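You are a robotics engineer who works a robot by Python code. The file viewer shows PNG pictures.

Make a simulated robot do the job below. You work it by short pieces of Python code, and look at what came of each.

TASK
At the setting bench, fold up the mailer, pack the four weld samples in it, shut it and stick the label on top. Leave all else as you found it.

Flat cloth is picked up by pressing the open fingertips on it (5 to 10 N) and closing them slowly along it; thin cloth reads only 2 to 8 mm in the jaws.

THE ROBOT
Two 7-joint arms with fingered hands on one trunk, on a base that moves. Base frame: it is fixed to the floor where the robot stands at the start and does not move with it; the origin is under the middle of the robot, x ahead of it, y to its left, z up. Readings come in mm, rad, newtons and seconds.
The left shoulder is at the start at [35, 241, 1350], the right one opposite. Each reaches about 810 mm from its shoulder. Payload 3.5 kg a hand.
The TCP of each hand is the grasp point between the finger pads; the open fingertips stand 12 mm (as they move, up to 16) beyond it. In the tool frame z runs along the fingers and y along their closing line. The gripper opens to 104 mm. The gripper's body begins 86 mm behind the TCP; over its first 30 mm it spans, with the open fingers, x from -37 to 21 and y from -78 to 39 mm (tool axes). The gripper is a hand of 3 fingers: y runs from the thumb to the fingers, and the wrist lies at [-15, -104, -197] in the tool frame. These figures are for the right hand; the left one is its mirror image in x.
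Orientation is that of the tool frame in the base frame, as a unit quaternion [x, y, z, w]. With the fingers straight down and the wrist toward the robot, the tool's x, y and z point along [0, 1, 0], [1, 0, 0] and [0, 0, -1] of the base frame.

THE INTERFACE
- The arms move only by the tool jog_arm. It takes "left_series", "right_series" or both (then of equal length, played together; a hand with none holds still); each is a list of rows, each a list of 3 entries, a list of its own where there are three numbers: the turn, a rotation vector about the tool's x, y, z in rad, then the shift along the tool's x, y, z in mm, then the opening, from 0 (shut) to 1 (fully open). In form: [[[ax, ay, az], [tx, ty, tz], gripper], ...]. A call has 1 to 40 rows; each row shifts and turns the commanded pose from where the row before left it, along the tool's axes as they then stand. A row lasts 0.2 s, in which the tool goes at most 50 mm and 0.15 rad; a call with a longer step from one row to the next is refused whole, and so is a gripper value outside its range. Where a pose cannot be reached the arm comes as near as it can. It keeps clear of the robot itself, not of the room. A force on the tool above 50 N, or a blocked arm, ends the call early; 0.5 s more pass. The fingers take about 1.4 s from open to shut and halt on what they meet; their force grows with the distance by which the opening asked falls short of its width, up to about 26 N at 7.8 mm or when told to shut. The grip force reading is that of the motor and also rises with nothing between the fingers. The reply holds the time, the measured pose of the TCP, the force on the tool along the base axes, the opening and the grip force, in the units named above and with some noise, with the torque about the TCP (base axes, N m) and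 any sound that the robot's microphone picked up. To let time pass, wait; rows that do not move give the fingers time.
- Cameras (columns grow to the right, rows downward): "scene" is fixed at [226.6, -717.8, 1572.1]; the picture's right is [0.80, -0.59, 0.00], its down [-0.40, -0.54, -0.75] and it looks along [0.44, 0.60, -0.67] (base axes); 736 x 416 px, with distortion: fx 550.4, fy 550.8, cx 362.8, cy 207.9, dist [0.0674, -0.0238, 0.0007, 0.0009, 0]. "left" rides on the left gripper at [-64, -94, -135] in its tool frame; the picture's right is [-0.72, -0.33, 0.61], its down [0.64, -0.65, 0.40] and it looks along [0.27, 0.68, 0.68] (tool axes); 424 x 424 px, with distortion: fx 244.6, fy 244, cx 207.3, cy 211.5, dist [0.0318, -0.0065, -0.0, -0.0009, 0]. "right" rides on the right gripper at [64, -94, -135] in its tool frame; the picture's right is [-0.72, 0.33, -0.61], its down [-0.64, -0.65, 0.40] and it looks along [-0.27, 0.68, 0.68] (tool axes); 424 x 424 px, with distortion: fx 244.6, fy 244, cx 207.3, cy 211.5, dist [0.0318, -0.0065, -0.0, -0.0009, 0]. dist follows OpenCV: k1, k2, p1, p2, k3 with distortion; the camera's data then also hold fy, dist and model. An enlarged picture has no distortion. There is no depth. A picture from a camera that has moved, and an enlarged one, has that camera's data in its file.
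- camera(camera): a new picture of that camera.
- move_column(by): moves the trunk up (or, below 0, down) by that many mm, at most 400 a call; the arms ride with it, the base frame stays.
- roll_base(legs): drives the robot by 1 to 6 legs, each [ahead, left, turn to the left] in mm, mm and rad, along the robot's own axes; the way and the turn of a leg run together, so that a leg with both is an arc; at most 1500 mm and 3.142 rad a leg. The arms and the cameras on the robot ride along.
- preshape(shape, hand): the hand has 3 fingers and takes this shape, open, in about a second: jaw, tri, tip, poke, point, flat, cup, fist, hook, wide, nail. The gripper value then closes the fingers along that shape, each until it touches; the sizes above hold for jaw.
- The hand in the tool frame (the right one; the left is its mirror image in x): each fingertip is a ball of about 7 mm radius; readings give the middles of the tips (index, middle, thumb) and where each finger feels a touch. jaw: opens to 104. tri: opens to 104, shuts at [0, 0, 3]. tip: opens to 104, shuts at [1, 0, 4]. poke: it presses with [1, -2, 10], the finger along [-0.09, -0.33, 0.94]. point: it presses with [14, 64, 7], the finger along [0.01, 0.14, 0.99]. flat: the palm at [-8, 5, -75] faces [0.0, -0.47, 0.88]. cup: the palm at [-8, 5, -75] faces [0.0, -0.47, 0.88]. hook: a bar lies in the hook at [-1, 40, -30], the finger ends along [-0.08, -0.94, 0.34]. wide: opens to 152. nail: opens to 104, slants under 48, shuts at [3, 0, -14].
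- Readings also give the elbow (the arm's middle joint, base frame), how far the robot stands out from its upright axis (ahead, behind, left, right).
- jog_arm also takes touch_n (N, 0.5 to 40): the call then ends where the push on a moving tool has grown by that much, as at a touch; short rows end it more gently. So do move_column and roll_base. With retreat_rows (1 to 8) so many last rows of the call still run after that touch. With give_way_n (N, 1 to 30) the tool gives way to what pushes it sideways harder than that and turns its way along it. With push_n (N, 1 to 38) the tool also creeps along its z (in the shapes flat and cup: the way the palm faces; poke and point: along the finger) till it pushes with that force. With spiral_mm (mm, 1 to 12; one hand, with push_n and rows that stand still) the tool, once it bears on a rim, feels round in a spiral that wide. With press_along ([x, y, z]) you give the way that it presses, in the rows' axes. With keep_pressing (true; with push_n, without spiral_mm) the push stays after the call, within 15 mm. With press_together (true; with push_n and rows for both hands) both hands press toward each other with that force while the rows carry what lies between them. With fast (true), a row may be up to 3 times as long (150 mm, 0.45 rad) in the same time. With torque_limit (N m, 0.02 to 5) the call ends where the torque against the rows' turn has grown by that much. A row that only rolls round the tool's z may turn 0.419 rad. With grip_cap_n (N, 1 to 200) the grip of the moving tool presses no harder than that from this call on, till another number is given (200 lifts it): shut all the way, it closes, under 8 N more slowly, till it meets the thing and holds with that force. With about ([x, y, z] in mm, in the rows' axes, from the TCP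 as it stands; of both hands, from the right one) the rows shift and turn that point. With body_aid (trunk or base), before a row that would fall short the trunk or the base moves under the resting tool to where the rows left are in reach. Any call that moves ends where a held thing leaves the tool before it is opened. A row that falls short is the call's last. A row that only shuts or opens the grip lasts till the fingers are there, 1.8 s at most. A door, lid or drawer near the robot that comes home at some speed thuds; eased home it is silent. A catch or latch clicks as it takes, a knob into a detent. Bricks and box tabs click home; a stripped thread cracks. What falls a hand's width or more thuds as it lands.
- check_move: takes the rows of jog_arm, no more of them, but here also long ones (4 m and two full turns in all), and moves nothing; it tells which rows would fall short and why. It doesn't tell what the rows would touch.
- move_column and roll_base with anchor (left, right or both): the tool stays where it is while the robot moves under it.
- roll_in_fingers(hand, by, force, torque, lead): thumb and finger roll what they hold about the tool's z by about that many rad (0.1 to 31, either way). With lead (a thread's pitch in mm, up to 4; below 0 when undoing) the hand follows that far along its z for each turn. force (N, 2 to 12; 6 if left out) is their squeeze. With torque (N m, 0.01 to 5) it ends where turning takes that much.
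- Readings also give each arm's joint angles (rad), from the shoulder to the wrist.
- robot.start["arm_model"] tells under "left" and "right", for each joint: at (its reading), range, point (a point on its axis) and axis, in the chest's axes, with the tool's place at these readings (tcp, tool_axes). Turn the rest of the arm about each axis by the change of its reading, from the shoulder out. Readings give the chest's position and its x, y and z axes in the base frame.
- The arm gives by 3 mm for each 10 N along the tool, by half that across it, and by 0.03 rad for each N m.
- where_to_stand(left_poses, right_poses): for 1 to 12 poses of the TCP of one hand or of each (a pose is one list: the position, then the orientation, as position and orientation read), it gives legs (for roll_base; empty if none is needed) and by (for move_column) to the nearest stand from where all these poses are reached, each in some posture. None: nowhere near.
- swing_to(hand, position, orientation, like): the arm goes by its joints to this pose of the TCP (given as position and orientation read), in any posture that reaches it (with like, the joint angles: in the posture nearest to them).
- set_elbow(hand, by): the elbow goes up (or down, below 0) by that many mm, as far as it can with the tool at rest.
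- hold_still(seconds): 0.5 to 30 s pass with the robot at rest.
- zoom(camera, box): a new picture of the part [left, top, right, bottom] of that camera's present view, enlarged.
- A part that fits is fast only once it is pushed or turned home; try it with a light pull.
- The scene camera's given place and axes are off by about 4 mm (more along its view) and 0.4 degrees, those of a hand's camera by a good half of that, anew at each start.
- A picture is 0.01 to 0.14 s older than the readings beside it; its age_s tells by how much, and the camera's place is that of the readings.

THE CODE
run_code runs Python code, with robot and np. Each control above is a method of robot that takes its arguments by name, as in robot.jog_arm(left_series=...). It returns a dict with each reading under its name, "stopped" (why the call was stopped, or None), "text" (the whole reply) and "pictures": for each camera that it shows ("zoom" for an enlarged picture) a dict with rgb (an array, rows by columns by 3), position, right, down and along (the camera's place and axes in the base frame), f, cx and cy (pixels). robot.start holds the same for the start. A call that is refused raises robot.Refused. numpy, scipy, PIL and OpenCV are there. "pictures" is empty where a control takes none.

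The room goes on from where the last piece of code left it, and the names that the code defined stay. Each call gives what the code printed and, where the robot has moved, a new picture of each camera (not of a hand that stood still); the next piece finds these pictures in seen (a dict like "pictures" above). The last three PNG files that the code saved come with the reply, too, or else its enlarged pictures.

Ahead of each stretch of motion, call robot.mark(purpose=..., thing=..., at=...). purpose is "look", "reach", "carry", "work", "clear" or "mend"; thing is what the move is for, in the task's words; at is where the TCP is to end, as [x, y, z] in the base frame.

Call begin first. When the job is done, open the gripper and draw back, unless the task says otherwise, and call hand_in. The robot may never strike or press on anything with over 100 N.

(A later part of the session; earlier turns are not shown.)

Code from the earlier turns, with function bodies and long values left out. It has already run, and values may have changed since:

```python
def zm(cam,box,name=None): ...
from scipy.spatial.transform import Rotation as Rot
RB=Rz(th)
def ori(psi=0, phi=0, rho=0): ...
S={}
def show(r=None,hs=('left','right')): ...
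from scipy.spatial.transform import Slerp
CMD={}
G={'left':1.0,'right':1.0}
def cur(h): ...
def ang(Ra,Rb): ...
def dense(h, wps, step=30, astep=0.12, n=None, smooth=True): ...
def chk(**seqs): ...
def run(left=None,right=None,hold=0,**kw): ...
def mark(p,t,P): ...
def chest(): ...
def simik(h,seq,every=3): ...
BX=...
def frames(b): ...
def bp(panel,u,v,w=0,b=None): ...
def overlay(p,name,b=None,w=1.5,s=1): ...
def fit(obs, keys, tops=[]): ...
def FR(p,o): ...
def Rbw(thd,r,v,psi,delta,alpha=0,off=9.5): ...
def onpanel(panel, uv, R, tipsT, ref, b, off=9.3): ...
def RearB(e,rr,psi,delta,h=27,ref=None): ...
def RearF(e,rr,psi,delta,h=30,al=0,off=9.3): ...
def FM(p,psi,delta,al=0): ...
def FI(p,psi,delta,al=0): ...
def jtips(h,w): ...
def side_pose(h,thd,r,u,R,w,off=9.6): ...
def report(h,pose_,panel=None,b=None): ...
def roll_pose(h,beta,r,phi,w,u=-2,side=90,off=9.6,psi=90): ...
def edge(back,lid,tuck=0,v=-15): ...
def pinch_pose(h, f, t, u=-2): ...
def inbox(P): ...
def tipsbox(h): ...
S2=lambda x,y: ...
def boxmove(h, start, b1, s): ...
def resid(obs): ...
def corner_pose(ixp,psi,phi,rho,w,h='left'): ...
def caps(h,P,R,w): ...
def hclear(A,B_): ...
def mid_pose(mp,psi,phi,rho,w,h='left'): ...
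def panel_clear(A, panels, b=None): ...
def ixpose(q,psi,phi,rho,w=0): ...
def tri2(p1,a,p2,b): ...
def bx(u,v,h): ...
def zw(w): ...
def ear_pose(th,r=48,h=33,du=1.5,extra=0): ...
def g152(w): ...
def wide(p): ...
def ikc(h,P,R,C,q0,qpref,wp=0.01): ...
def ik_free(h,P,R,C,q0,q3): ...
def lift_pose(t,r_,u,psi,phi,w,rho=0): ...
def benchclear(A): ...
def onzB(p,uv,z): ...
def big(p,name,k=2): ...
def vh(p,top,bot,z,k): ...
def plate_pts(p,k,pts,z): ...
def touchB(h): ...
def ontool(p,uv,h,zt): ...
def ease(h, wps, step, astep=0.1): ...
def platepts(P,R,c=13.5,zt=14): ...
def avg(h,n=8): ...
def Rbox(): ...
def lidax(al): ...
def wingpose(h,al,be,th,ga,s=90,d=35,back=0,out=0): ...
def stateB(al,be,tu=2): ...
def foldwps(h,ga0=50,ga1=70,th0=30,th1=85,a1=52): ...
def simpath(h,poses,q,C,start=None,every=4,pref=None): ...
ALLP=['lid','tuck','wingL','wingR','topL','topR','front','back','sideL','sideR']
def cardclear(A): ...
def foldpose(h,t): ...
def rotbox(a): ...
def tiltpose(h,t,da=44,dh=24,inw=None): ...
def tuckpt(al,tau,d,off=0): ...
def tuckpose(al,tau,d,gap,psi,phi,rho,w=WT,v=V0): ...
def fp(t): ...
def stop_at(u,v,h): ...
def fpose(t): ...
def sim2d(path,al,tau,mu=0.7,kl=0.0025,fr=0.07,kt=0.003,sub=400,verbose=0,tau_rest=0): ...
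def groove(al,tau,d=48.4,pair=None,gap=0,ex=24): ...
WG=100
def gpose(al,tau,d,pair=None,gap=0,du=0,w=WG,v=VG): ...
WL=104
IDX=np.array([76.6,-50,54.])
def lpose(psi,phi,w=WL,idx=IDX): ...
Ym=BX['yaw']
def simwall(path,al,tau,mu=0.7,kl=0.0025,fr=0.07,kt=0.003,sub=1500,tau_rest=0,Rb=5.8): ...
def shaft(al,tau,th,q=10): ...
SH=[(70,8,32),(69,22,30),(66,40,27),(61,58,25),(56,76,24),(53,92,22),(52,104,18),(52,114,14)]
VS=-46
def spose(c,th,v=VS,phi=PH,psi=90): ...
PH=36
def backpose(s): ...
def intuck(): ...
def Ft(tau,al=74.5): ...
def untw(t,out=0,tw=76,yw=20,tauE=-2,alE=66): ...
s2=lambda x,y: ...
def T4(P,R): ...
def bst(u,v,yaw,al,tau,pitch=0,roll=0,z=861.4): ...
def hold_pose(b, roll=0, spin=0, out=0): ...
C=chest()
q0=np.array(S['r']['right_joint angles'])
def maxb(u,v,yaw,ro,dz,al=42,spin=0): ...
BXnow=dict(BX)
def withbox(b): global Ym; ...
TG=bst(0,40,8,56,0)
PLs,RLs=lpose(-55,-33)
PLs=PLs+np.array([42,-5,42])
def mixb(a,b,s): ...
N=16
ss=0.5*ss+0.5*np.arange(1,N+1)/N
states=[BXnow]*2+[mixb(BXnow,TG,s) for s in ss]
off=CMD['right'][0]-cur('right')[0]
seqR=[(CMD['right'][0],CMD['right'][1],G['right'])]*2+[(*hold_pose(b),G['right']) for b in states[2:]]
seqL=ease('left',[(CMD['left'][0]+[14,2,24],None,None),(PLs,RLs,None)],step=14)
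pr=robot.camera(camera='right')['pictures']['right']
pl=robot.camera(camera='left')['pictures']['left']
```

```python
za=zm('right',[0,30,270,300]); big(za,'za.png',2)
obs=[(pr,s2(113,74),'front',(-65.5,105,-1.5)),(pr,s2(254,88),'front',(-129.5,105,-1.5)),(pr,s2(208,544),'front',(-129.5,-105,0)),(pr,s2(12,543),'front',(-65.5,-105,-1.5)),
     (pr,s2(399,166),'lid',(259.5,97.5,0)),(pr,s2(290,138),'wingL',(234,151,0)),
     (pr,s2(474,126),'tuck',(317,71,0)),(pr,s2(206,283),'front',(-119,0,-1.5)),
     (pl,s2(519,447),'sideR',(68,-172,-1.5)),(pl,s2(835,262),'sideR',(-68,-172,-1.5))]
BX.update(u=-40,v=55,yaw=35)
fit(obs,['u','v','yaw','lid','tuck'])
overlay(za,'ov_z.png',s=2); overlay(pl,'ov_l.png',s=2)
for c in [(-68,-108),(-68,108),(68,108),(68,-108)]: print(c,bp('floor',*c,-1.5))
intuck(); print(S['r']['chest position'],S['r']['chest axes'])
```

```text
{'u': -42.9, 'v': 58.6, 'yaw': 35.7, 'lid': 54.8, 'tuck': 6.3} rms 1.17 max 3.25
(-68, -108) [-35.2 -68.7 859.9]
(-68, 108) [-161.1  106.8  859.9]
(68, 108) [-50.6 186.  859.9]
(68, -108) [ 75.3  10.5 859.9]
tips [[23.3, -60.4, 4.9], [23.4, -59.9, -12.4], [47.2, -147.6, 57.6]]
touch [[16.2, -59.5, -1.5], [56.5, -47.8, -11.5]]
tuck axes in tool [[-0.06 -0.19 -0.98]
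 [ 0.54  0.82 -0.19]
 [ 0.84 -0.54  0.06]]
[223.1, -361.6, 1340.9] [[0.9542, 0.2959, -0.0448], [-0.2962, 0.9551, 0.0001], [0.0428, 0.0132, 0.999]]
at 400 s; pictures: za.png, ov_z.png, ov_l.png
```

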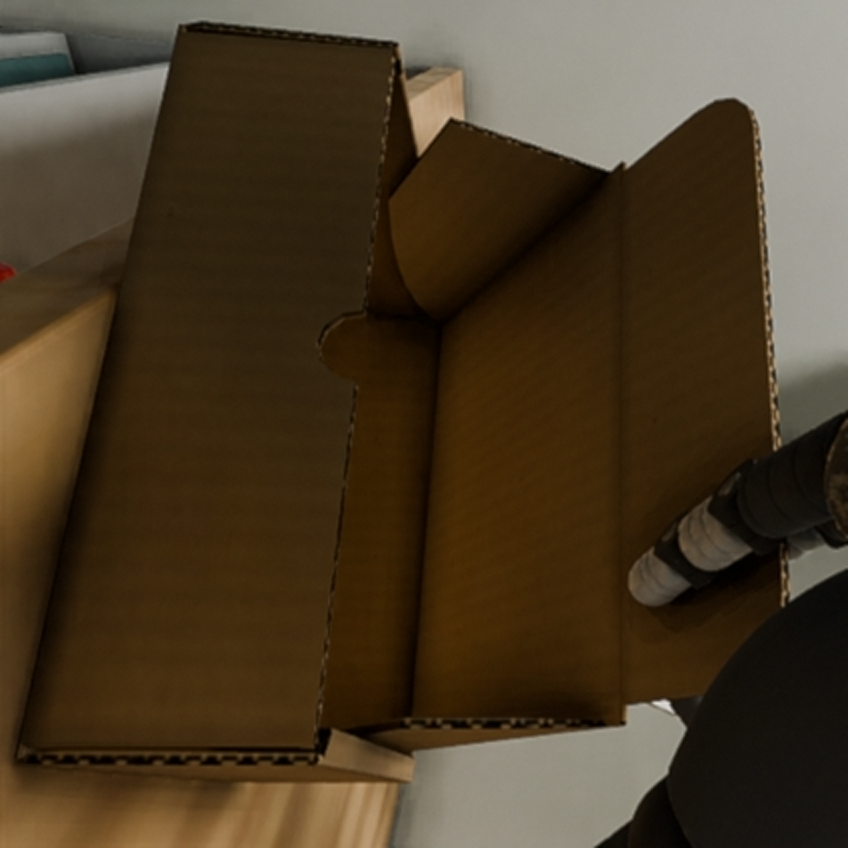

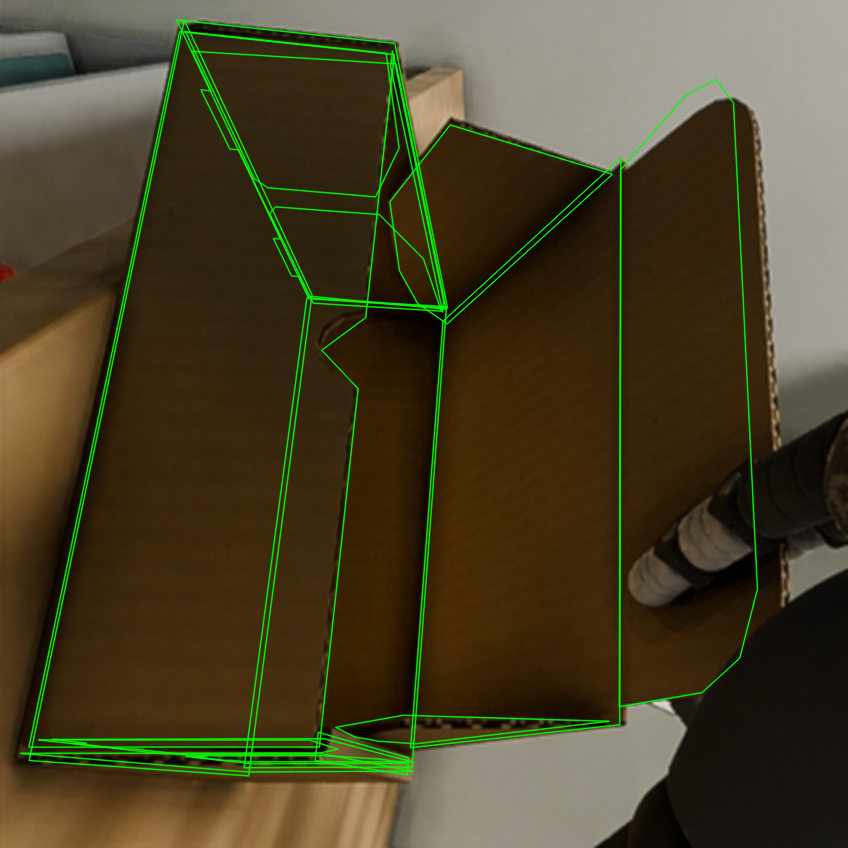

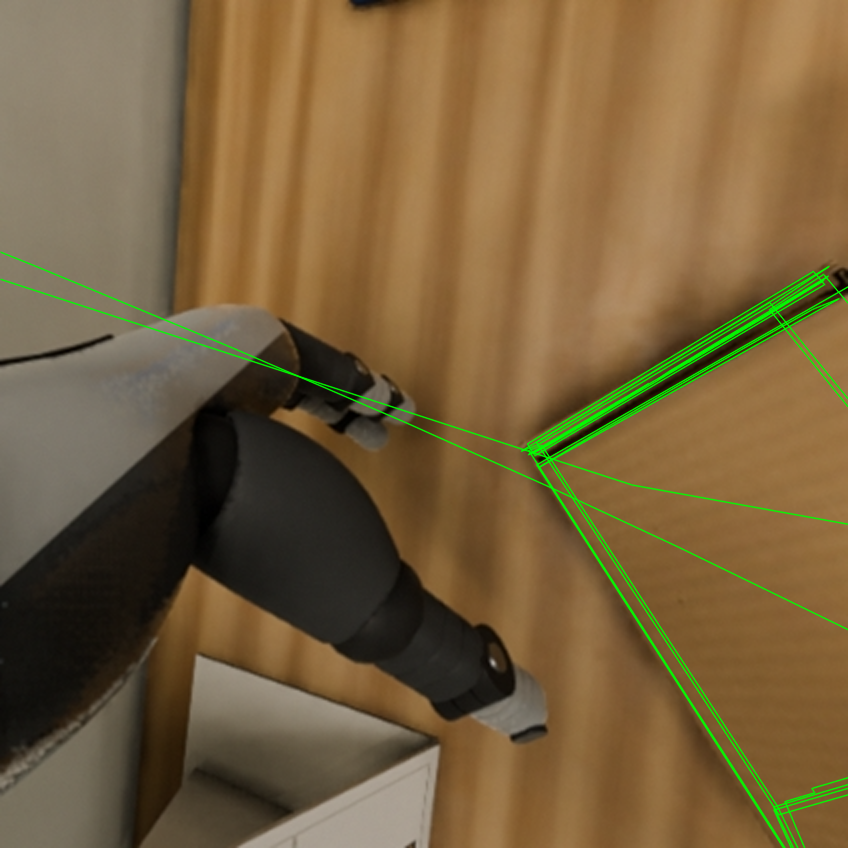

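```python
obs2=[o for o in obs if o[2]!='tuck']+[(za,s2(757,118),'tuck',(317,71,0))]
fit(obs2,['u','v','yaw','lid','tuck']); Ym=BX['yaw']
intuck(); tipsbox('right')
overlay(za,'ov_z.png',s=2)
Trel=np.linalg.inv(frames(BX)['tuck'])@T4(*cur('right'))
def hold_pose(b,roll=0,spin=0,out=0,dw=0):
    c=np.array([259.5+40,-52,0.]); 
    Rr=Rot.from_rotvec([0,0,np.radians(spin)]).as_matrix()@Rot.from_rotvec(np.array([-1.,0,0])*np.radians(roll)).as_matrix()
    T=T4(c-Rr@c+[out,0,dw],Rr)@Trel; T=frames(b)['tuck']@T; return T[:3,3],T[:3,:3]
for ro in (-25,-33):
    P,R=hold_pose(BX,roll=ro); print(ro,np.array2string((R.T@frames(BX)['tuck'][:3,:3]).T,precision=2))
C=chest(); q0=np.array(S['r']['right_joint angles'])
for ro in (-20,-33):
  for sp in (-10,0,15):
    for dz in (0,-90):
        print(ro,sp,dz,maxb(BX['u'],BX['v'],BX['yaw'],ro,dz,al=42,spin=sp))
```

```text
{'u': -42.8, 'v': 58.7, 'yaw': 35.6, 'lid': 54.8, 'tuck': -1.3} rms 1.15 max 3.3
tips [[22.5, -60.4, 8.1], [24.9, -59.8, -9.0], [39.1, -147.6, 63.4]]
touch [[16.4, -59.5, 0.8], [57.6, -47.8, -3.8]]
tuck axes in tool [[-0.17 -0.12 -0.98]
 [ 0.54  0.82 -0.19]
 [ 0.82 -0.56 -0.07]]
right tips tool [[4.8, 46.3, 5.2], [-9.4, 56.1, 4.0], [0.0, -58.2, 1.6]]  box [[-63.0, -60.4, 143.5], [-54.8, -59.8, 158.7], [-109.0, -147.6, 108.5]]
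   touch box [[-53.7, -59.5, 145.7], [-84.3, -47.8, 173.8], None]
-25 [[-0.17 -0.12 -0.98]
 [ 0.15  0.98 -0.14]
 [ 0.97 -0.17 -0.15]]
-33 [[-0.17 -0.12 -0.98]
 [ 0.01  0.99 -0.12]
 [ 0.99 -0.03 -0.17]]
-20 -10 0 (80, [-0.12, 0.1, 0.2, 1.67, 1.83, -1.44, -2.97], [-395.0, -211.0, 1040.0])
-20 -10 -90 (100, [0.14, -0.37, 0.68, 1.72, 1.64, -1.96, -2.97], [-325.0, -82.0, 966.0])
-20 0 0 (80, [-0.16, -0.22, 0.47, 1.81, 1.58, -1.58, -2.97], [-409.0, -124.0, 1044.0])
-20 0 -90 (95, [-0.11, -0.26, 0.45, 1.91, 1.75, -1.58, -2.97], [-395.0, -111.0, 955.0])
-20 15 0 (75, [-0.42, -0.15, 0.28, 2.05, 1.57, -1.14, -2.97], [-485.0, -140.0, 1060.0])
-20 15 -90 None
-33 -10 0 (75, [-0.13, 0.3, 0.05, 1.8, 1.81, -1.29, -2.97], [-394.0, -267.0, 1052.0])
-33 -10 -90 (90, [-0.07, 0.18, 0.16, 1.94, 1.87, -1.37, -2.97], [-379.0, -233.0, 952.0])
-33 0 0 (75, [-0.27, 0.3, 0.05, 1.95, 1.75, -1.08, -2.97], [-434.0, -268.0, 1057.0])
-33 0 -90 (90, [-0.19, 0.05, 0.23, 2.07, 1.76, -1.29, -2.97], [-417.0, -199.0, 951.0])
-33 15 0 (75, [-0.46, 0.21, 0.05, 2.13, 1.58, -0.82, -2.97], [-489.0, -242.0, 1068.0])
-33 15 -90 None
at 400 s; pictures: ov_z.png
```

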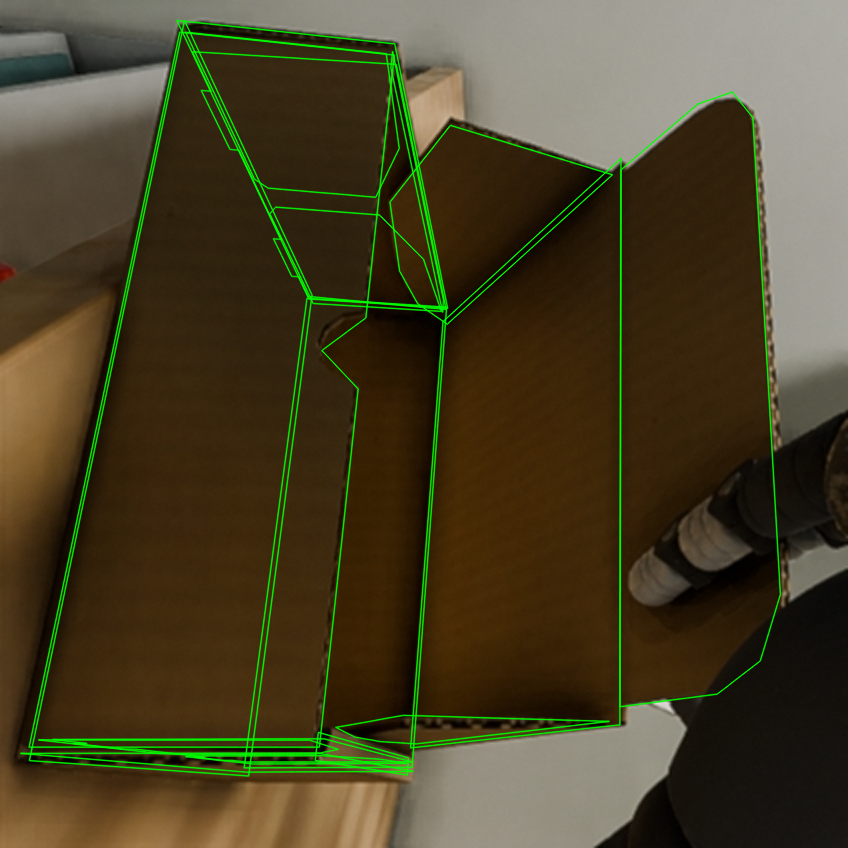

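```python
def gap_pose(b,d=24,v=-58,spin=-7,roll=0,dw=0):
    s=np.radians(spin)
    A=np.array([[0,np.sin(s),-np.cos(s)],[0,np.cos(s),np.sin(s)],[1,0,0.]])  # rows: tuck axes in tool
    A=Rot.from_rotvec(np.array([-1.,0,0])*np.radians(roll)).as_matrix()@A
    F=frames(b)['tuck']; R=F[:3,:3]@A
    return (F@np.r_[259.5+d,v,dw,1])[:3]-R@np.array([-2.2,57.3,4]),R
b0=dict(BX); b0['tuck']=-1
Pg,Rg=gap_pose(b0,d=26,v=-56,roll=3)
print(np.array2string((Rg.T@frames(b0)['tuck'][:3,:3]).T,precision=2),Pg,ang(Rg,CMD['right'][1]))
# keep the point between the fingers on the flap through the turn
Pc,Rc=CMD['right']; piv=np.array([-2.2,58,-10.]); a=Pc+Rc@piv; b_=Pg+Rg@piv; print(a,b_)
sl=Slerp([0,1],Rot.from_matrix([Rc,Rg])); ts=np.cumsum([.4,.8,1,1,1,1,1,.8,.4]); ts/=ts[-1]
seq=[((a+(b_-a)*t)-sl(t).as_matrix()@piv,sl(t).as_matrix(),G['right']) for t in np.clip(ts,0,1)]
Po,Ro=gap_pose(b0,d=72,v=-56,roll=3)
r=chk(right=seq+[(Po,Ro,G['right'])])
simik('right',seq+[(Po,Ro,G['right'])])
if 'every row' in r['text']:
    mark('mend','mailer tuck flap',Pg); run(right=seq)
    show(hs=('right',)); intuck(); tipsbox('right')
    za=zm('right',[0,30,300,330]); overlay(za,'ov_z.png',s=2)
```

```text
[[ 0.   -0.12 -0.99]
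 [ 0.05  0.99 -0.12]
 [ 1.   -0.05  0.01]] [ -36.8  -75.  1015.6] 0.5560046450521287
[ -69.2  -22.3 1021.6] [ -70.3  -27.  1021.5]
check 10 rows: every row is in reach
right fingertips at the last pose, as now bent (base frame): [[555.0, -390.0, 1035.0], [554.0, -378.0, 1047.0], [628.0, -465.0, 1043.0]]
0 [-54.  -72.1 993.6] [-0.37  0.46 -0.07  2.11  1.6  -0.72 -2.18] elb [-455.2 -310.6 1081. ] wr [-185.5 -236.7 1068.7] 0.0 0.0
3 [ -46.8  -75.  1002.2] [-0.27  0.57 -0.11  2.14  1.5  -0.81 -2.09] elb [-422.2 -337.7 1088.3] wr [-159.2 -242.4 1099.2] 0.0 0.0
6 [ -39.5  -75.6 1011.8] [-0.13  0.66 -0.17  2.16  1.41 -0.94 -2.02] elb [-383.6 -357.3 1097.4] wr [-132.3 -239.2 1132.8] 0.0 0.0
9 [ -67.1  -96.8 1042.4] [-0.21  0.77 -0.05  2.31  1.45 -1.01 -1.98] elb [-396.3 -384.5 1121.3] wr [-152.6 -257.  1173. ] 0.0 0.0
t 402.6 stopped: None
right P [ -37.3  -76.1 1014.4] z [ 0.72  0.37 -0.59] y [-0.47  0.88 -0.02] F [0.5 1.8 0.3] T [-0.01  0.05 -0.03] w 98.7 g 0.1
   elbow [-364.3 -365.4 1105. ] q [-0.05  0.7  -0.22  2.16  1.38 -0.99 -1.99]
   > right_touch: [[0.4, 60.5, 2.2], [-5.1, 63.2, -27.2], -]
   > right joints allow a turn about the tool's z of: [1.92, -2.967]
tips [[27.8, -52.8, 9.9], [26.3, -57.8, -7.0], [42.6, -170.6, 10.3]]
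touch [[27.6, -53.0, 3.9], [56.4, -47.1, -2.0]]
tuck axes in tool [[ 0.   -0.12 -0.99]
 [ 0.06  0.99 -0.12]
 [ 1.   -0.06  0.01]]
right tips tool [[6.4, 60.4, 2.0], [-10.7, 56.6, 4.0], [0.0, -58.2, 1.6]]  box [[-68.3, -52.8, 145.2], [-57.1, -57.8, 157.9], [-80.5, -170.6, 153.5]]
   touch box [[-64.6, -53.0, 149.9], [-84.4, -47.1, 171.6], None]
at 403 s; pictures: scene, right, ov_z.png
```

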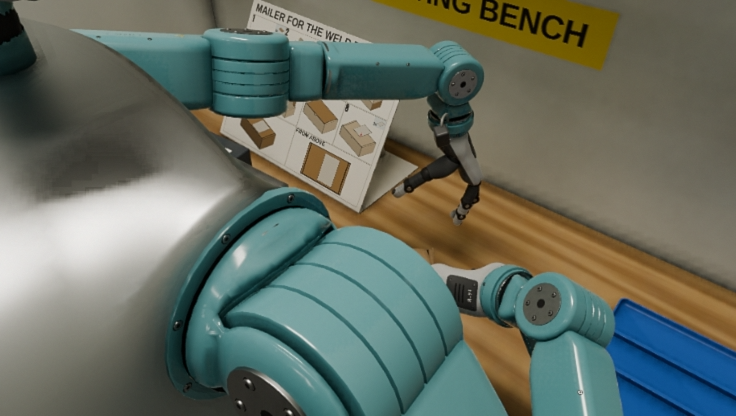

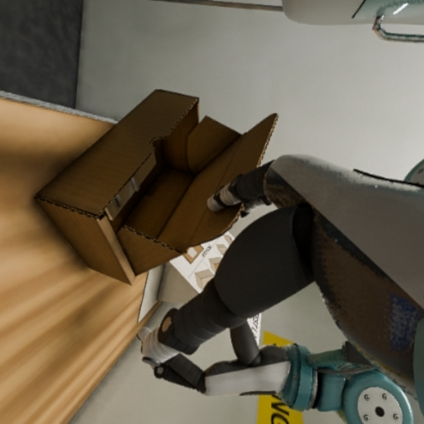

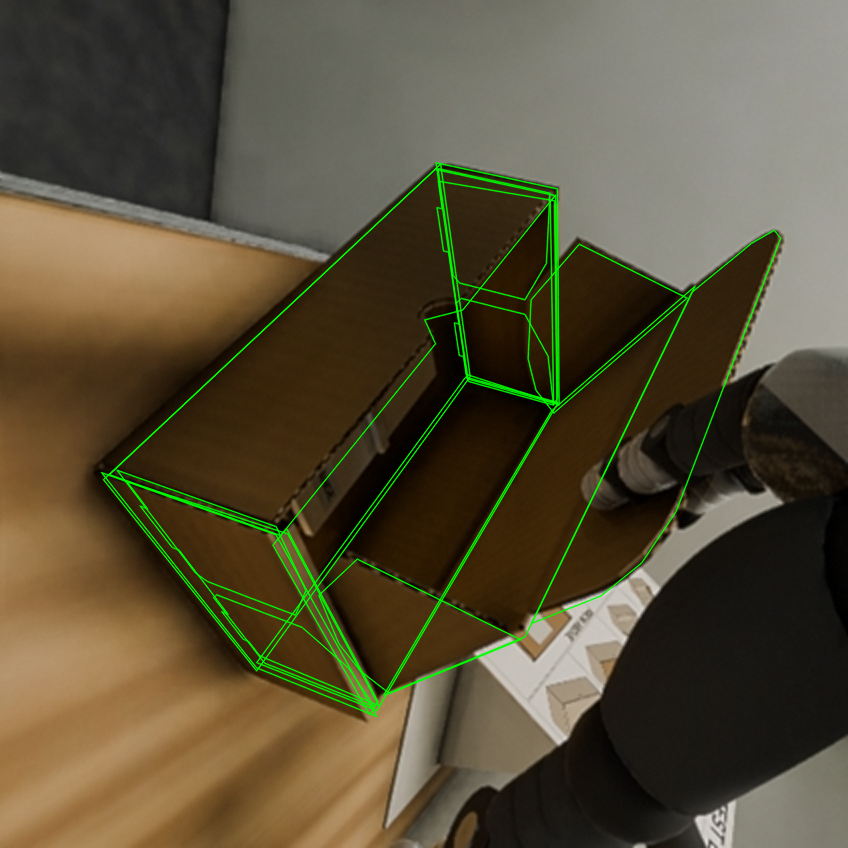

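```python
def crease_load(b=None,n=1):
    b=b or BX; r=S['r']; F=np.array(r['right_wrist_force'])@RB; T=np.array(r['right_wrist_torque'])@RB; P,R=cur('right'); Ft_=frames(b)['tuck']
    Cc=(Ft_@[259.5,-50,0,1])[:3]; vb=Rbox()[:,1]; Hh=bx(66.5,-50,63)
    print('F in flap (d,v,w)',np.round(F@Ft_[:3,:3],2),'M crease (back +)',round(float((T+np.cross((P-Cc)/1000,F))@vb),3),'M hinge (open +)',round(float((T+np.cross((P-Hh)/1000,F))@vb),3))
crease_load()
b0['tuck']=-10
Pg,Rg=gap_pose(b0,d=27,v=-53.5,roll=3)
seq=ease('right',[(Pg,Rg,None)],step=8,astep=0.08)
mark('mend','mailer tuck flap',Pg); run(right=seq,hold=3)
show(hs=('right',)); intuck(); tipsbox('right'); crease_load()
za=zm('right',[0,30,300,330]); overlay(za,'ov_z.png',b=b0,s=2)
```

```text
F in flap (d,v,w) [-1.   1.2 -1.1] M crease (back +) 0.081 M hinge (open +) 0.223
t 404.1 stopped: None
right P [ -35.   -72.5 1022.3] z [ 0.64  0.31 -0.71] y [-0.47  0.88 -0.04] F [ 1.1  0.4 -0.1] T [ 0.    0.04 -0.02] w 94.6 g 0.0
   elbow [-332.3 -366.4 1108.6] q [ 0.1   0.71 -0.29  2.17  1.31 -1.14 -1.75]
   > left_mean force: [0.15, -0.05, 0.14]
   > right_mean force: [0.61, 0.01, -0.24]
   > right_touch: [-, [-3.0, 63.8, -22.3], -]
   > right joints allow a turn about the tool's z of: [1.571, -3.316]
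tips [[28.8, -56.8, 2.0], [26.2, -56.0, -14.4], [44.6, -169.0, 1.0]]
touch [[51.6, -45.4, -11.0]]
tuck axes in tool [[ 0.15 -0.13 -0.98]
 [ 0.06  0.99 -0.12]
 [ 0.99 -0.04  0.16]]
right tips tool [[5.6, 55.0, 3.5], [-10.9, 56.8, 3.3], [0.0, -58.2, 1.6]]  box [[-64.5, -56.8, 152.1], [-52.7, -56.0, 163.9], [-76.6, -169.0, 162.2]]
   touch box [None, [-75.2, -45.4, 176.1], None]
F in flap (d,v,w) [-0.9 -0.3 -0.6] M crease (back +) 0.056 M hinge (open +) 0.127
at 404 s; pictures: scene, right, ov_z.png
```

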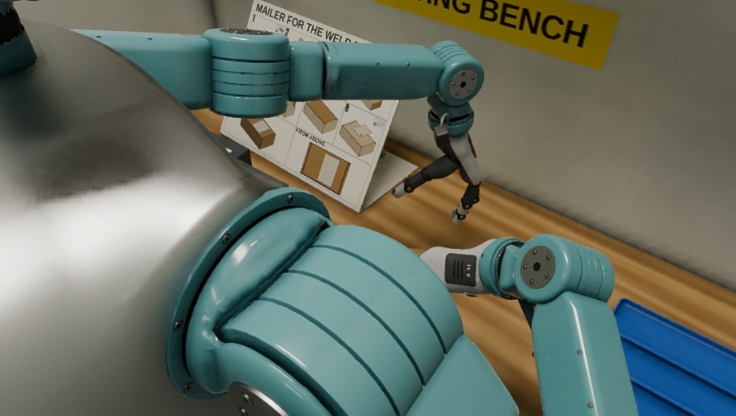

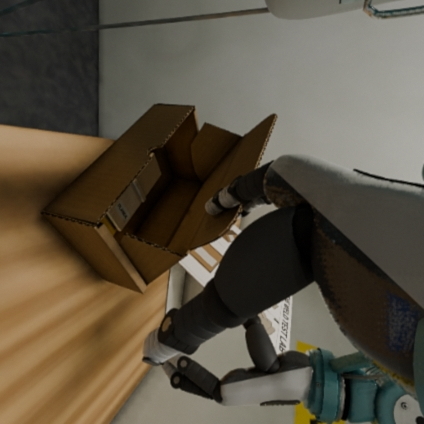

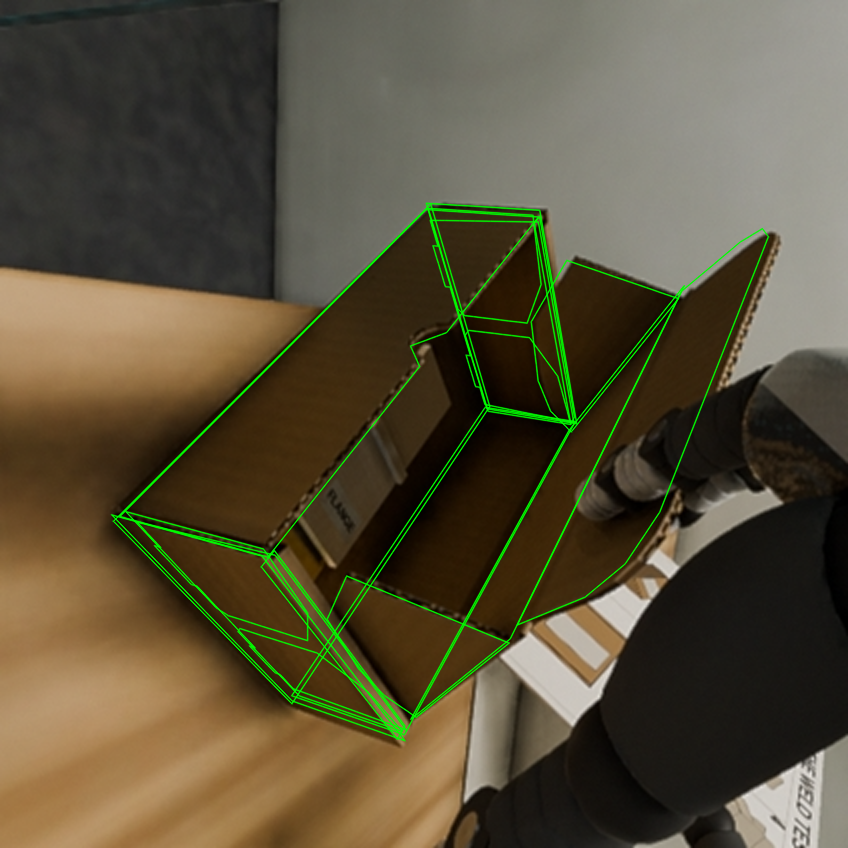

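```python
b0['tuck']=-12
Po,Ro=gap_pose(b0,d=70,v=-53.5,roll=3)
seq=ease('right',[(Po,Ro,None)],step=8,astep=0.08)
r=chk(right=seq); simik('right',seq,every=9)
if 'every row' in r['text']:
    mark('mend','mailer tuck flap',Po); run(right=seq,touch_n=3)
    show(hs=('right',)); intuck(); tipsbox('right'); crease_load()
    za=zm('right',[20,60,320,360]); overlay(za,'ov_z.png',b=b0,s=2)
    pl=robot.camera(camera='left')['pictures']['left']; overlay(pl,'ov_l.png',b=b0,s=2)
```

```text
check 8 rows: every row is in reach
right fingertips at the last pose, as now bent (base frame): [[550.0, -375.0, 1045.0], [559.0, -366.0, 1056.0], [633.0, -454.0, 1055.0]]
0 [ -37.3  -72.3 1022.7] [ 0.09  0.71 -0.29  2.19  1.3  -1.14 -1.75] elb [-332.2 -366.3 1107.9] wr [-104.3 -219.3 1177.4] 0.0 0.0
7 [ -59.5  -88.3 1053.6] [ 0.06  0.8  -0.2   2.31  1.37 -1.19 -1.65] elb [-338.5 -387.1 1125.6] wr [-122.3 -232.2 1212.9] 0.0 0.0
t 406.4 stopped: None
right P [ -60.4  -89.  1053.4] z [ 0.62  0.3  -0.73] y [-0.48  0.88 -0.05] F [ 0.6 -0.2  0.2] T [-0.01 -0.02  0.  ] w 97.8 g 0.0
   elbow [-336.  -389.2 1128.8] q [ 0.07  0.8  -0.21  2.3   1.38 -1.19 -1.65]
   > right joints allow a turn about the tool's z of: [1.745, -2.967]
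tips [[71.4, -55.3, -3.5], [68.9, -53.9, -21.1], [87.1, -167.6, -7.0]]
touch []
tuck axes in tool [[ 0.19 -0.13 -0.97]
 [ 0.05  0.99 -0.12]
 [ 0.98 -0.03  0.19]]
right tips tool [[6.6, 55.1, 4.3], [-11.1, 57.3, 3.2], [0.0, -58.2, 1.6]]  box [[-95.7, -55.3, 181.6], [-83.2, -53.9, 194.4], [-106.3, -167.6, 193.7]]
F in flap (d,v,w) [-0.2 -0.5 -0.4] M crease (back +) 0.02 M hinge (open +) 0.069
at 406 s; pictures: scene, right, ov_z.png, ov_l.png
```

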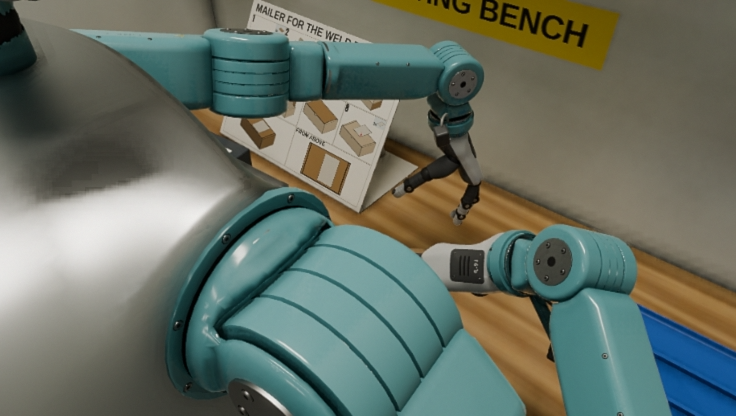

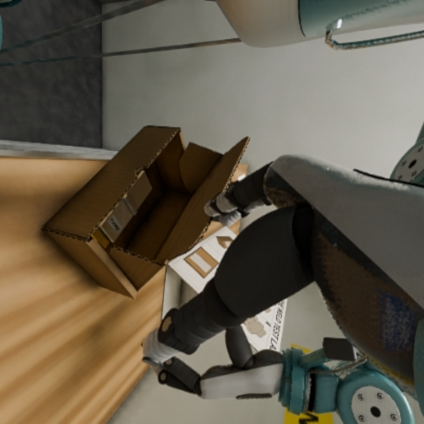

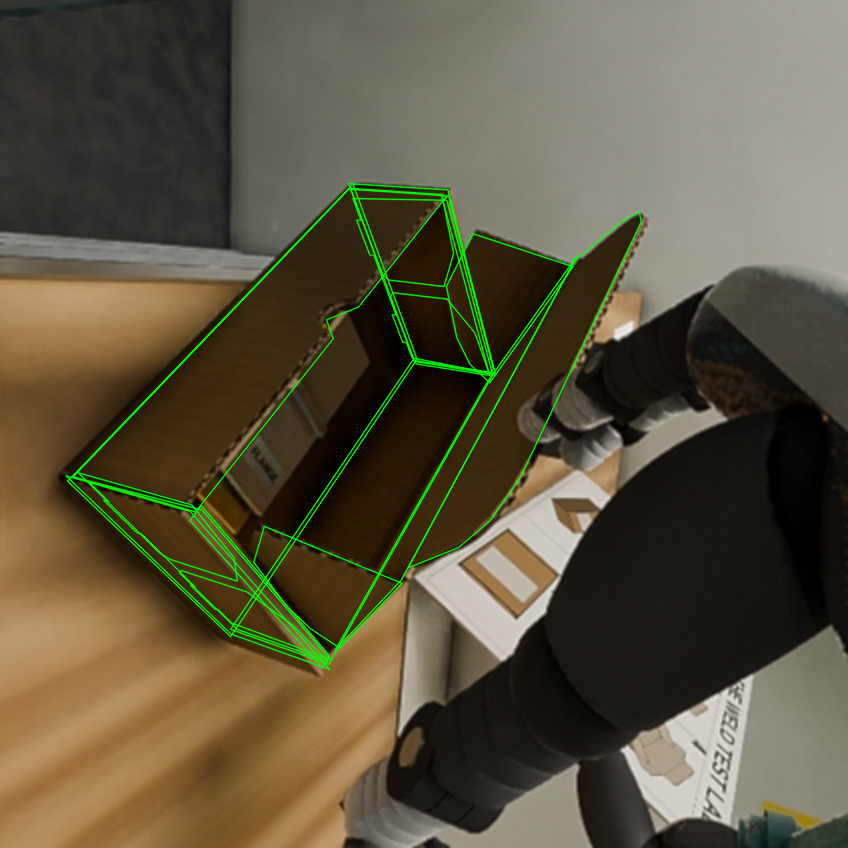

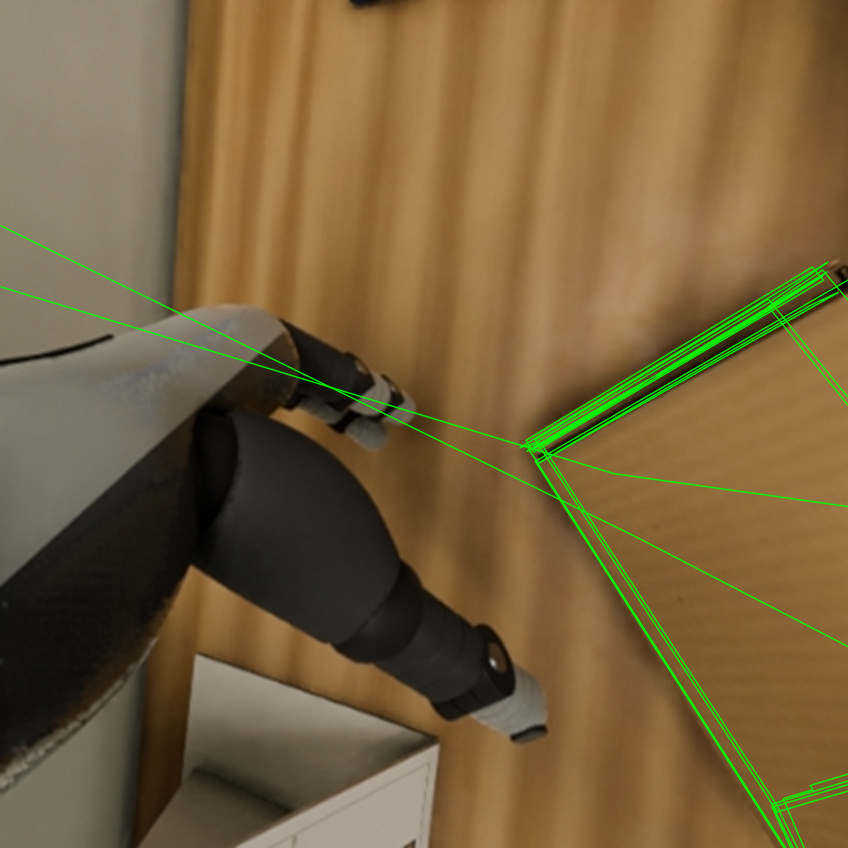

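```python
obs=[(za,s2(645,216),'tuck',(310,86,0)),(za,s2(578,258),'lid',(259.5,97.5,0)),(za,s2(474,232),'wingL',(234,151,0)),(za,s2(409,573),'lid',(259.5,-97.5,0)),
     (za,s2(351,184),'front',(-65.5,105,-1.5)),(za,s2(449,188),'front',(-129.5,105,-1.5)),(za,s2(66,475),'front',(-65.5,-105,-1.5)),(za,s2(192,507),'front',(-129.5,-105,0)),(za,s2(321,674),'sideR',(68,-172,-1.5)),
     (pl,s2(519,447),'sideR',(68,-172,-1.5)),(pl,s2(835,262),'sideR',(-68,-172,-1.5))]
fit(obs,['u','v','yaw','lid','tuck']); Ym=BX['yaw']
VP=-42
def ppose(al,tau,phi,d=42,v=None,psi=0):
    R=ori(Ym+psi,phi,0); c=tuckpt(al,tau,d); return bx(c[0],VP if v is None else v,c[2])-R@np.array([-1.,0,3.3]),R
def fpose(al,tau,phi,w,d=42,v=None,psi=0,off=7.5):
    R=ori(Ym+psi,phi,0); c=tuckpt(al,tau,d,off); return bx(c[0],VP if v is None else v,c[2])-R@np.array([-1.,w/2+7,3.9]),R
C=chest(); q0=np.array(S['r']['right_joint angles'])
poses=[ppose(55,-14,50,d=78),ppose(55,-14,55),ppose(58,15,90),ppose(55,40,90),ppose(47,65,90),ppose(40,80,88),fpose(38,92,88,20),fpose(38,108,65,35),fpose(45,108,45,50),fpose(66,108,40,50)]
simpath('right',poses,q0,C,start=cur('right'),every=3)
st=[(55,-14,34),(55,-14,3),(58,15,3),(55,40,3),(47,65,3),(40,80,5),(38,92,20),(38,108,35),(45,108,50),(66,108,50)]
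for (P,R),(al,tau,w) in zip(poses,st):
    A=caps('right',P,R,w); print(al,tau,panel_clear(A,['front','sideR','topR','wingR','lid'],stateB(al,90,tau)),panel_clear(A,['tuck'],stateB(al,90,tau)),benchclear(A))
for ph in (-45,-50):
    PL,RL=lpose(-55,ph,idx=np.array([75.3,-50,52])); A=caps('left',PL,RL,104)
    print(ph,PL,[panel_clear(A,['lid'],stateB(al,90,0)) for al in (35,38,42,55)],cardclear(A))
    simpath('left',[(PL,RL)],np.array(S['r']['left_joint angles']),C,start=cur('left'),every=99)
```

```text
{'u': -43.3, 'v': 60.3, 'yaw': 35.1, 'lid': 55.0, 'tuck': -14.6} rms 1.22 max 3.17
0 [ -63.2  -84.2 1053.9] [-0.01  0.78 -0.16  2.32  1.38 -1.13 -1.6 ] elb [-353. -384. 1121.] wr [-130. -236. 1204.] 0.0 0.0
3 [ -71.4  -69.9 1055.3] [-0.19  0.66 -0.06  2.35  1.37 -0.97 -1.47] elb [-399. -360. 1101.] wr [-159. -237. 1175.] 0.0 0.0
6 [ -79.6  -55.5 1056.8] [-0.36  0.5  -0.02  2.38  1.33 -0.81 -1.34] elb [-449. -321. 1085.] wr [-193. -226. 1147.] 0.0 0.0
9 [ -87.8  -41.2 1058.2] [-0.51  0.3  -0.02  2.41  1.25 -0.67 -1.23] elb [-499. -266. 1079.] wr [-230. -201. 1123.] 0.0 0.0
12 [ -96.   -26.9 1059.7] [-0.65  0.07 -0.07  2.43  1.19 -0.53 -1.15] elb [-543. -199. 1090.] wr [-266. -165. 1106.] 0.0 0.0
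15 [ -79.1  -15.  1027.8] [-0.59 -0.08 -0.01  2.13  1.82 -0.66 -1.87] elb [-529. -154. 1081.] wr [-253. -156. 1033.] 0.0 0.0
18 [ -86.   -19.9 1014.3] [-0.49 -0.23  0.14  1.79  2.21 -1.1  -2.29] elb [-502. -114. 1072.] wr [-252. -156.  952.] 0.0 0.0
21 [-89. -22. 995.] [-0.35 -0.24  0.2   1.47  2.37 -1.4  -2.47] elb [-463. -113. 1058.] wr [-241. -148.  891.] 0.0 0.0
24 [-64.4  -4.7 988.3] [-0.29 -0.25  0.18  1.42  2.33 -1.34 -2.49] elb [-446. -107. 1054.] wr [-220. -133.  891.] 0.0 0.0
27 [-65.7  -5.6 978.5] [-0.44 -0.22  0.11  1.74  2.1  -0.98 -2.27] elb [-488. -115. 1066.] wr [-237. -145.  945.] 0.0 0.0
30 [-76.7 -13.3 966.5] [-0.55 -0.1  -0.01  2.02  1.64 -0.64 -1.78] elb [-519. -149. 1075.] wr [-247. -152. 1007.] 0.0 0.0
33 [-93.8 -25.4 918.5] [-0.57 -0.1   0.02  2.02  1.34 -0.64 -1.55] elb [-524. -148. 1078.] wr [-254. -157. 1002.] 0.0 0.0
55 -14 (71.0, 'lid') (20.8, 'tuck') 172.1
55 -14 (33.9, 'lid') (-0.7, 'tuck') 152.3
58 15 (32.8, 'lid') (-0.8, 'tuck') 83.0
55 40 (33.7, 'lid') (-0.6, 'tuck') 75.4
47 65 (30.7, 'lid') (-1.4, 'tuck') 67.7
40 80 (28.7, 'lid') (-1.3, 'tuck') 67.8
38 92 (25.9, 'front') (-1.3, 'tuck') 57.5
38 108 (20.4, 'front') (-1.1, 'tuck') 80.3
45 108 (24.2, 'front') (-1.2, 'tuck') 70.1
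66 108 (5.1, 'front') (-1.3, 'tuck') 28.4
-45 [ 12.9  81.5 957.3] [(5.5, 'lid'), (6.6, 'lid'), (6.7, 'lid'), (6.8, 'lid')] 122.5
0 [ 77.6  44.1 984.5] [ 1.31 -0.24 -1.45  0.54  1.26 -1.38  0.04] elb [-107.  210. 1257.] wr [ 109.   40. 1206.] 0.0 0.0
4 [ 12.9  81.5 957.3] [ 1.21 -0.01 -1.47  0.93  1.26 -1.53  0.58] elb [-104.  278. 1224.] wr [  80.   73. 1171.] 0.0 0.0
-50 [ 16.6  80.2 960.5] [(7.1, 'lid'), (7.1, 'lid'), (7.1, 'lid'), (6.8, 'lid')] 121.6
0 [ 78.4  43.9 985.1] [ 1.32 -0.29 -1.44  0.43  1.27 -1.38 -0.01] elb [-111.  196. 1261.] wr [ 113.   37. 1206.] 0.0 0.0
4 [ 16.6  80.2 960.5] [ 1.23 -0.13 -1.45  0.68  1.3  -1.58  0.45] elb [-107.  243. 1231.] wr [ 101.   66. 1167.] 0.0 0.0
at 406 s; pictures: none, as the robot has not moved
```

```python
def rpath(psi):
    return [(*ppose(55,-14,48,d=78,psi=psi),g152(34)),(*ppose(55,-14,55,psi=psi),None),(*ppose(58,15,88,psi=psi),g152(3)),(*ppose(55,40,88,psi=psi),None),(*ppose(47,65,88,psi=psi),None),(*ppose(40,80,88,psi=psi),None),
            (*fpose(38,92,88,20,psi=psi),g152(20)),(*fpose(38,108,65,35,psi=psi),g152(35)),(*fpose(45,108,45,50,psi=psi),g152(50)),(*fpose(66,108,40,50,psi=psi),None)]
for psi in (0,12):
    seq=dense('right',rpath(psi),step=25,astep=0.12); r=chk(right=seq)
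qp=np.array([0.1,0.7,-0.2,2.0,1.5,-0.8,-1.0])
simpath('right',[(p[0],p[1]) for p in rpath(0)],q0,C,start=cur('right'),every=3,pref=qp)
```

```text
check 30 rows: every row is in reach
right fingertips at the last pose, as now bent (base frame): [[564.0, -324.0, 951.0], [578.0, -334.0, 952.0], [513.0, -396.0, 880.0]]
check 29 rows: every row is in reach
right fingertips at the last pose, as now bent (base frame): [[560.0, -324.0, 951.0], [576.0, -330.0, 952.0], [525.0, -405.0, 880.0]]
0 [ -63.2  -84.2 1053.9] [ 0.02  0.86 -0.23  2.32  1.4  -1.04 -1.58] elb [-347. -401. 1139.] wr [-130. -236. 1204.] 0.0 0.0
3 [ -71.3  -69.9 1055.4] [-0.15  0.85 -0.19  2.35  1.39 -0.77 -1.39] elb [-382. -399. 1135.] wr [-159. -236. 1177.] 0.0 0.0
6 [ -79.5  -55.5 1056.8] [-0.33  0.71 -0.13  2.39  1.28 -0.62 -1.2 ] elb [-429. -369. 1114.] wr [-193. -224. 1151.] 0.0 0.0
9 [ -87.7  -41.2 1058.3] [-0.49  0.46 -0.11  2.43  1.14 -0.54 -1.04] elb [-484. -308. 1091.] wr [-229. -199. 1129.] 0.0 0.0
12 [ -95.9  -26.8 1059.8] [-0.63  0.15 -0.12  2.45  1.02 -0.49 -0.96] elb [-537. -222. 1089.] wr [-264. -164. 1114.] 0.0 0.0
15 [ -79.6  -15.3 1026.9] [-0.59 -0.05 -0.03  2.12  1.88 -0.64 -1.92] elb [-528. -162. 1080.] wr [-253. -156. 1029.] 0.0 0.0
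18 [ -87.9  -21.2 1010.8] [-0.48 -0.11  0.04  1.72  2.41 -1.08 -2.44] elb [-500. -147. 1066.] wr [-251. -155.  937.] 0.0 0.0
21 [-77.3 -13.7 997.1] [-0.36 -0.11  0.03  1.5   2.51 -1.24 -2.57] elb [-467. -144. 1053.] wr [-233. -142.  900.] 0.0 0.0
24 [-64.8  -5.  985.1] [-0.36 -0.11  0.01  1.54  2.45 -1.11 -2.54] elb [-467. -144. 1053.] wr [-227. -138.  908.] 0.0 0.0
27 [-66.1  -5.9 975.3] [-0.48 -0.08 -0.02  1.83  2.13 -0.76 -2.23] elb [-500. -152. 1066.] wr [-240. -147.  964.] 0.0 0.0
30 [-82.  -17.1 962.1] [-0.55  0.13 -0.16  2.11  1.39 -0.39 -1.41] elb [-517. -214. 1076.] wr [-248. -152. 1028.] 0.0 0.0
32 [-93.8 -25.4 918.5] [-0.52  0.29 -0.27  2.02  1.4  -0.23 -1.36] elb [-504. -257. 1079.] wr [-254. -157. 1002.] 0.0 0.0
at 406 s; pictures: scene
```

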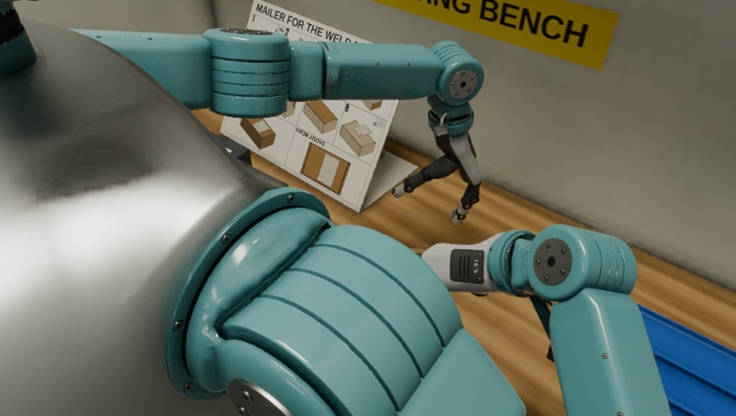

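```python
IDX=np.array([75.3,-50,52.])
PL,RL=lpose(-55,-45,idx=IDX); PL0,_=lpose(-55,-45,idx=IDX+[16,0,6])
seqL=ease('left',[(PL0,RL,None),(PL,RL,None)],step=11,astep=0.1)
Pa,Ra=ppose(55,-14.6,46,d=76); Pb,Rb_=ppose(55,-14.6,52,d=41)
seqR=ease('right',[(Pa,Ra,g152(36)),(Pb,Rb_,g152(26))],step=12,astep=0.125)
print(len(seqL),len(seqR))
mnL=min(panel_clear(caps('left',P,R,104),ALLP)[0] for P,R,g in seqL[:-3]); print('left',mnL,panel_clear(caps('left',PL,RL,104),ALLP))
cl=[panel_clear(caps('right',P,R,g*152),ALLP)[0] for P,R,g in seqR]; print(cl)
r=chk(left=seqL,right=seqR)
if 'every row' in r['text'] and min(cl)>3 and mnL>0:
    mark('reach','mailer tuck flap',Pb); run(left=seqL,right=seqR)
    show(); intuck(); tipsbox('left')
    pr=robot.camera(camera='right')['pictures']['right']; pl=robot.camera(camera='left')['pictures']['left']
    overlay(pr,'ov_r.png',s=2); overlay(pl,'ov_l.png',s=2)
```

```text
13 18
left 17.9 (0.2, 'back')
[8.7, 9.9, 12.7, 15.0, 17.7, 19.9, 22.1, 23.7, 25.1, 26.0, 26.3, 26.3, 24.5, 19.8, 14.1, 10.3, 9.7, 9.2]
check 18 rows: every row is in reach
left fingertips at the last pose, as now bent (base frame): [[652.0, -240.0, 912.0], [653.0, -223.0, 910.0], [569.0, -228.0, 995.0]]
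right fingertips at the last pose, as now bent (base frame): [[574.0, -313.0, 1073.0], [588.0, -323.0, 1074.0], [533.0, -372.0, 985.0]]
t 410.5 stopped: None
left P [ 14.   80.5 953.3] z [-0.66  0.24 -0.71] y [ 0.67 -0.25 -0.7 ] F [-0.1  0.4  0.7] T [ 0.04 -0.    0.02] w 105.0 g 0.0
   elbow [-105.4  276.7 1221.4] q [ 1.2  -0.02 -1.45  0.92  1.24 -1.53  0.57]
right P [ -75.1  -13.7 1030.7] z [ 0.64  0.45 -0.62] y [0.51 0.35 0.78] F [0.5 0.6 0.1] T [-0.02 -0.02 -0.01] w 25.1 g 0.1
   elbow [-496.7 -276.9 1079.1] q [-0.5   0.36 -0.3   2.27  1.12 -0.15 -0.98]
   > left joints allow a turn about the tool's z of: [0.698, -0.698]
   > right joints allow a turn about the tool's z of: [0.349, -3.84]
tips [[42.6, -36.1, -20.3], [43.3, -53.6, -19.4], [37.2, -41.6, 17.6]]
touch []
tuck axes in tool [[ 0.    0.19 -0.98]
 [ 1.   -0.01  0.  ]
 [-0.01 -0.98 -0.19]]
left tips tool [[-5.8, 57.8, 2.8], [10.9, 59.0, 4.2], [0.2, -60.3, 2.1]]  box [[75.8, -52.0, 49.3], [89.4, -42.4, 47.3], [33.5, 20.1, 132.8]]
at 410 s; pictures: scene, right, left, ov_r.png, ov_l.png
```

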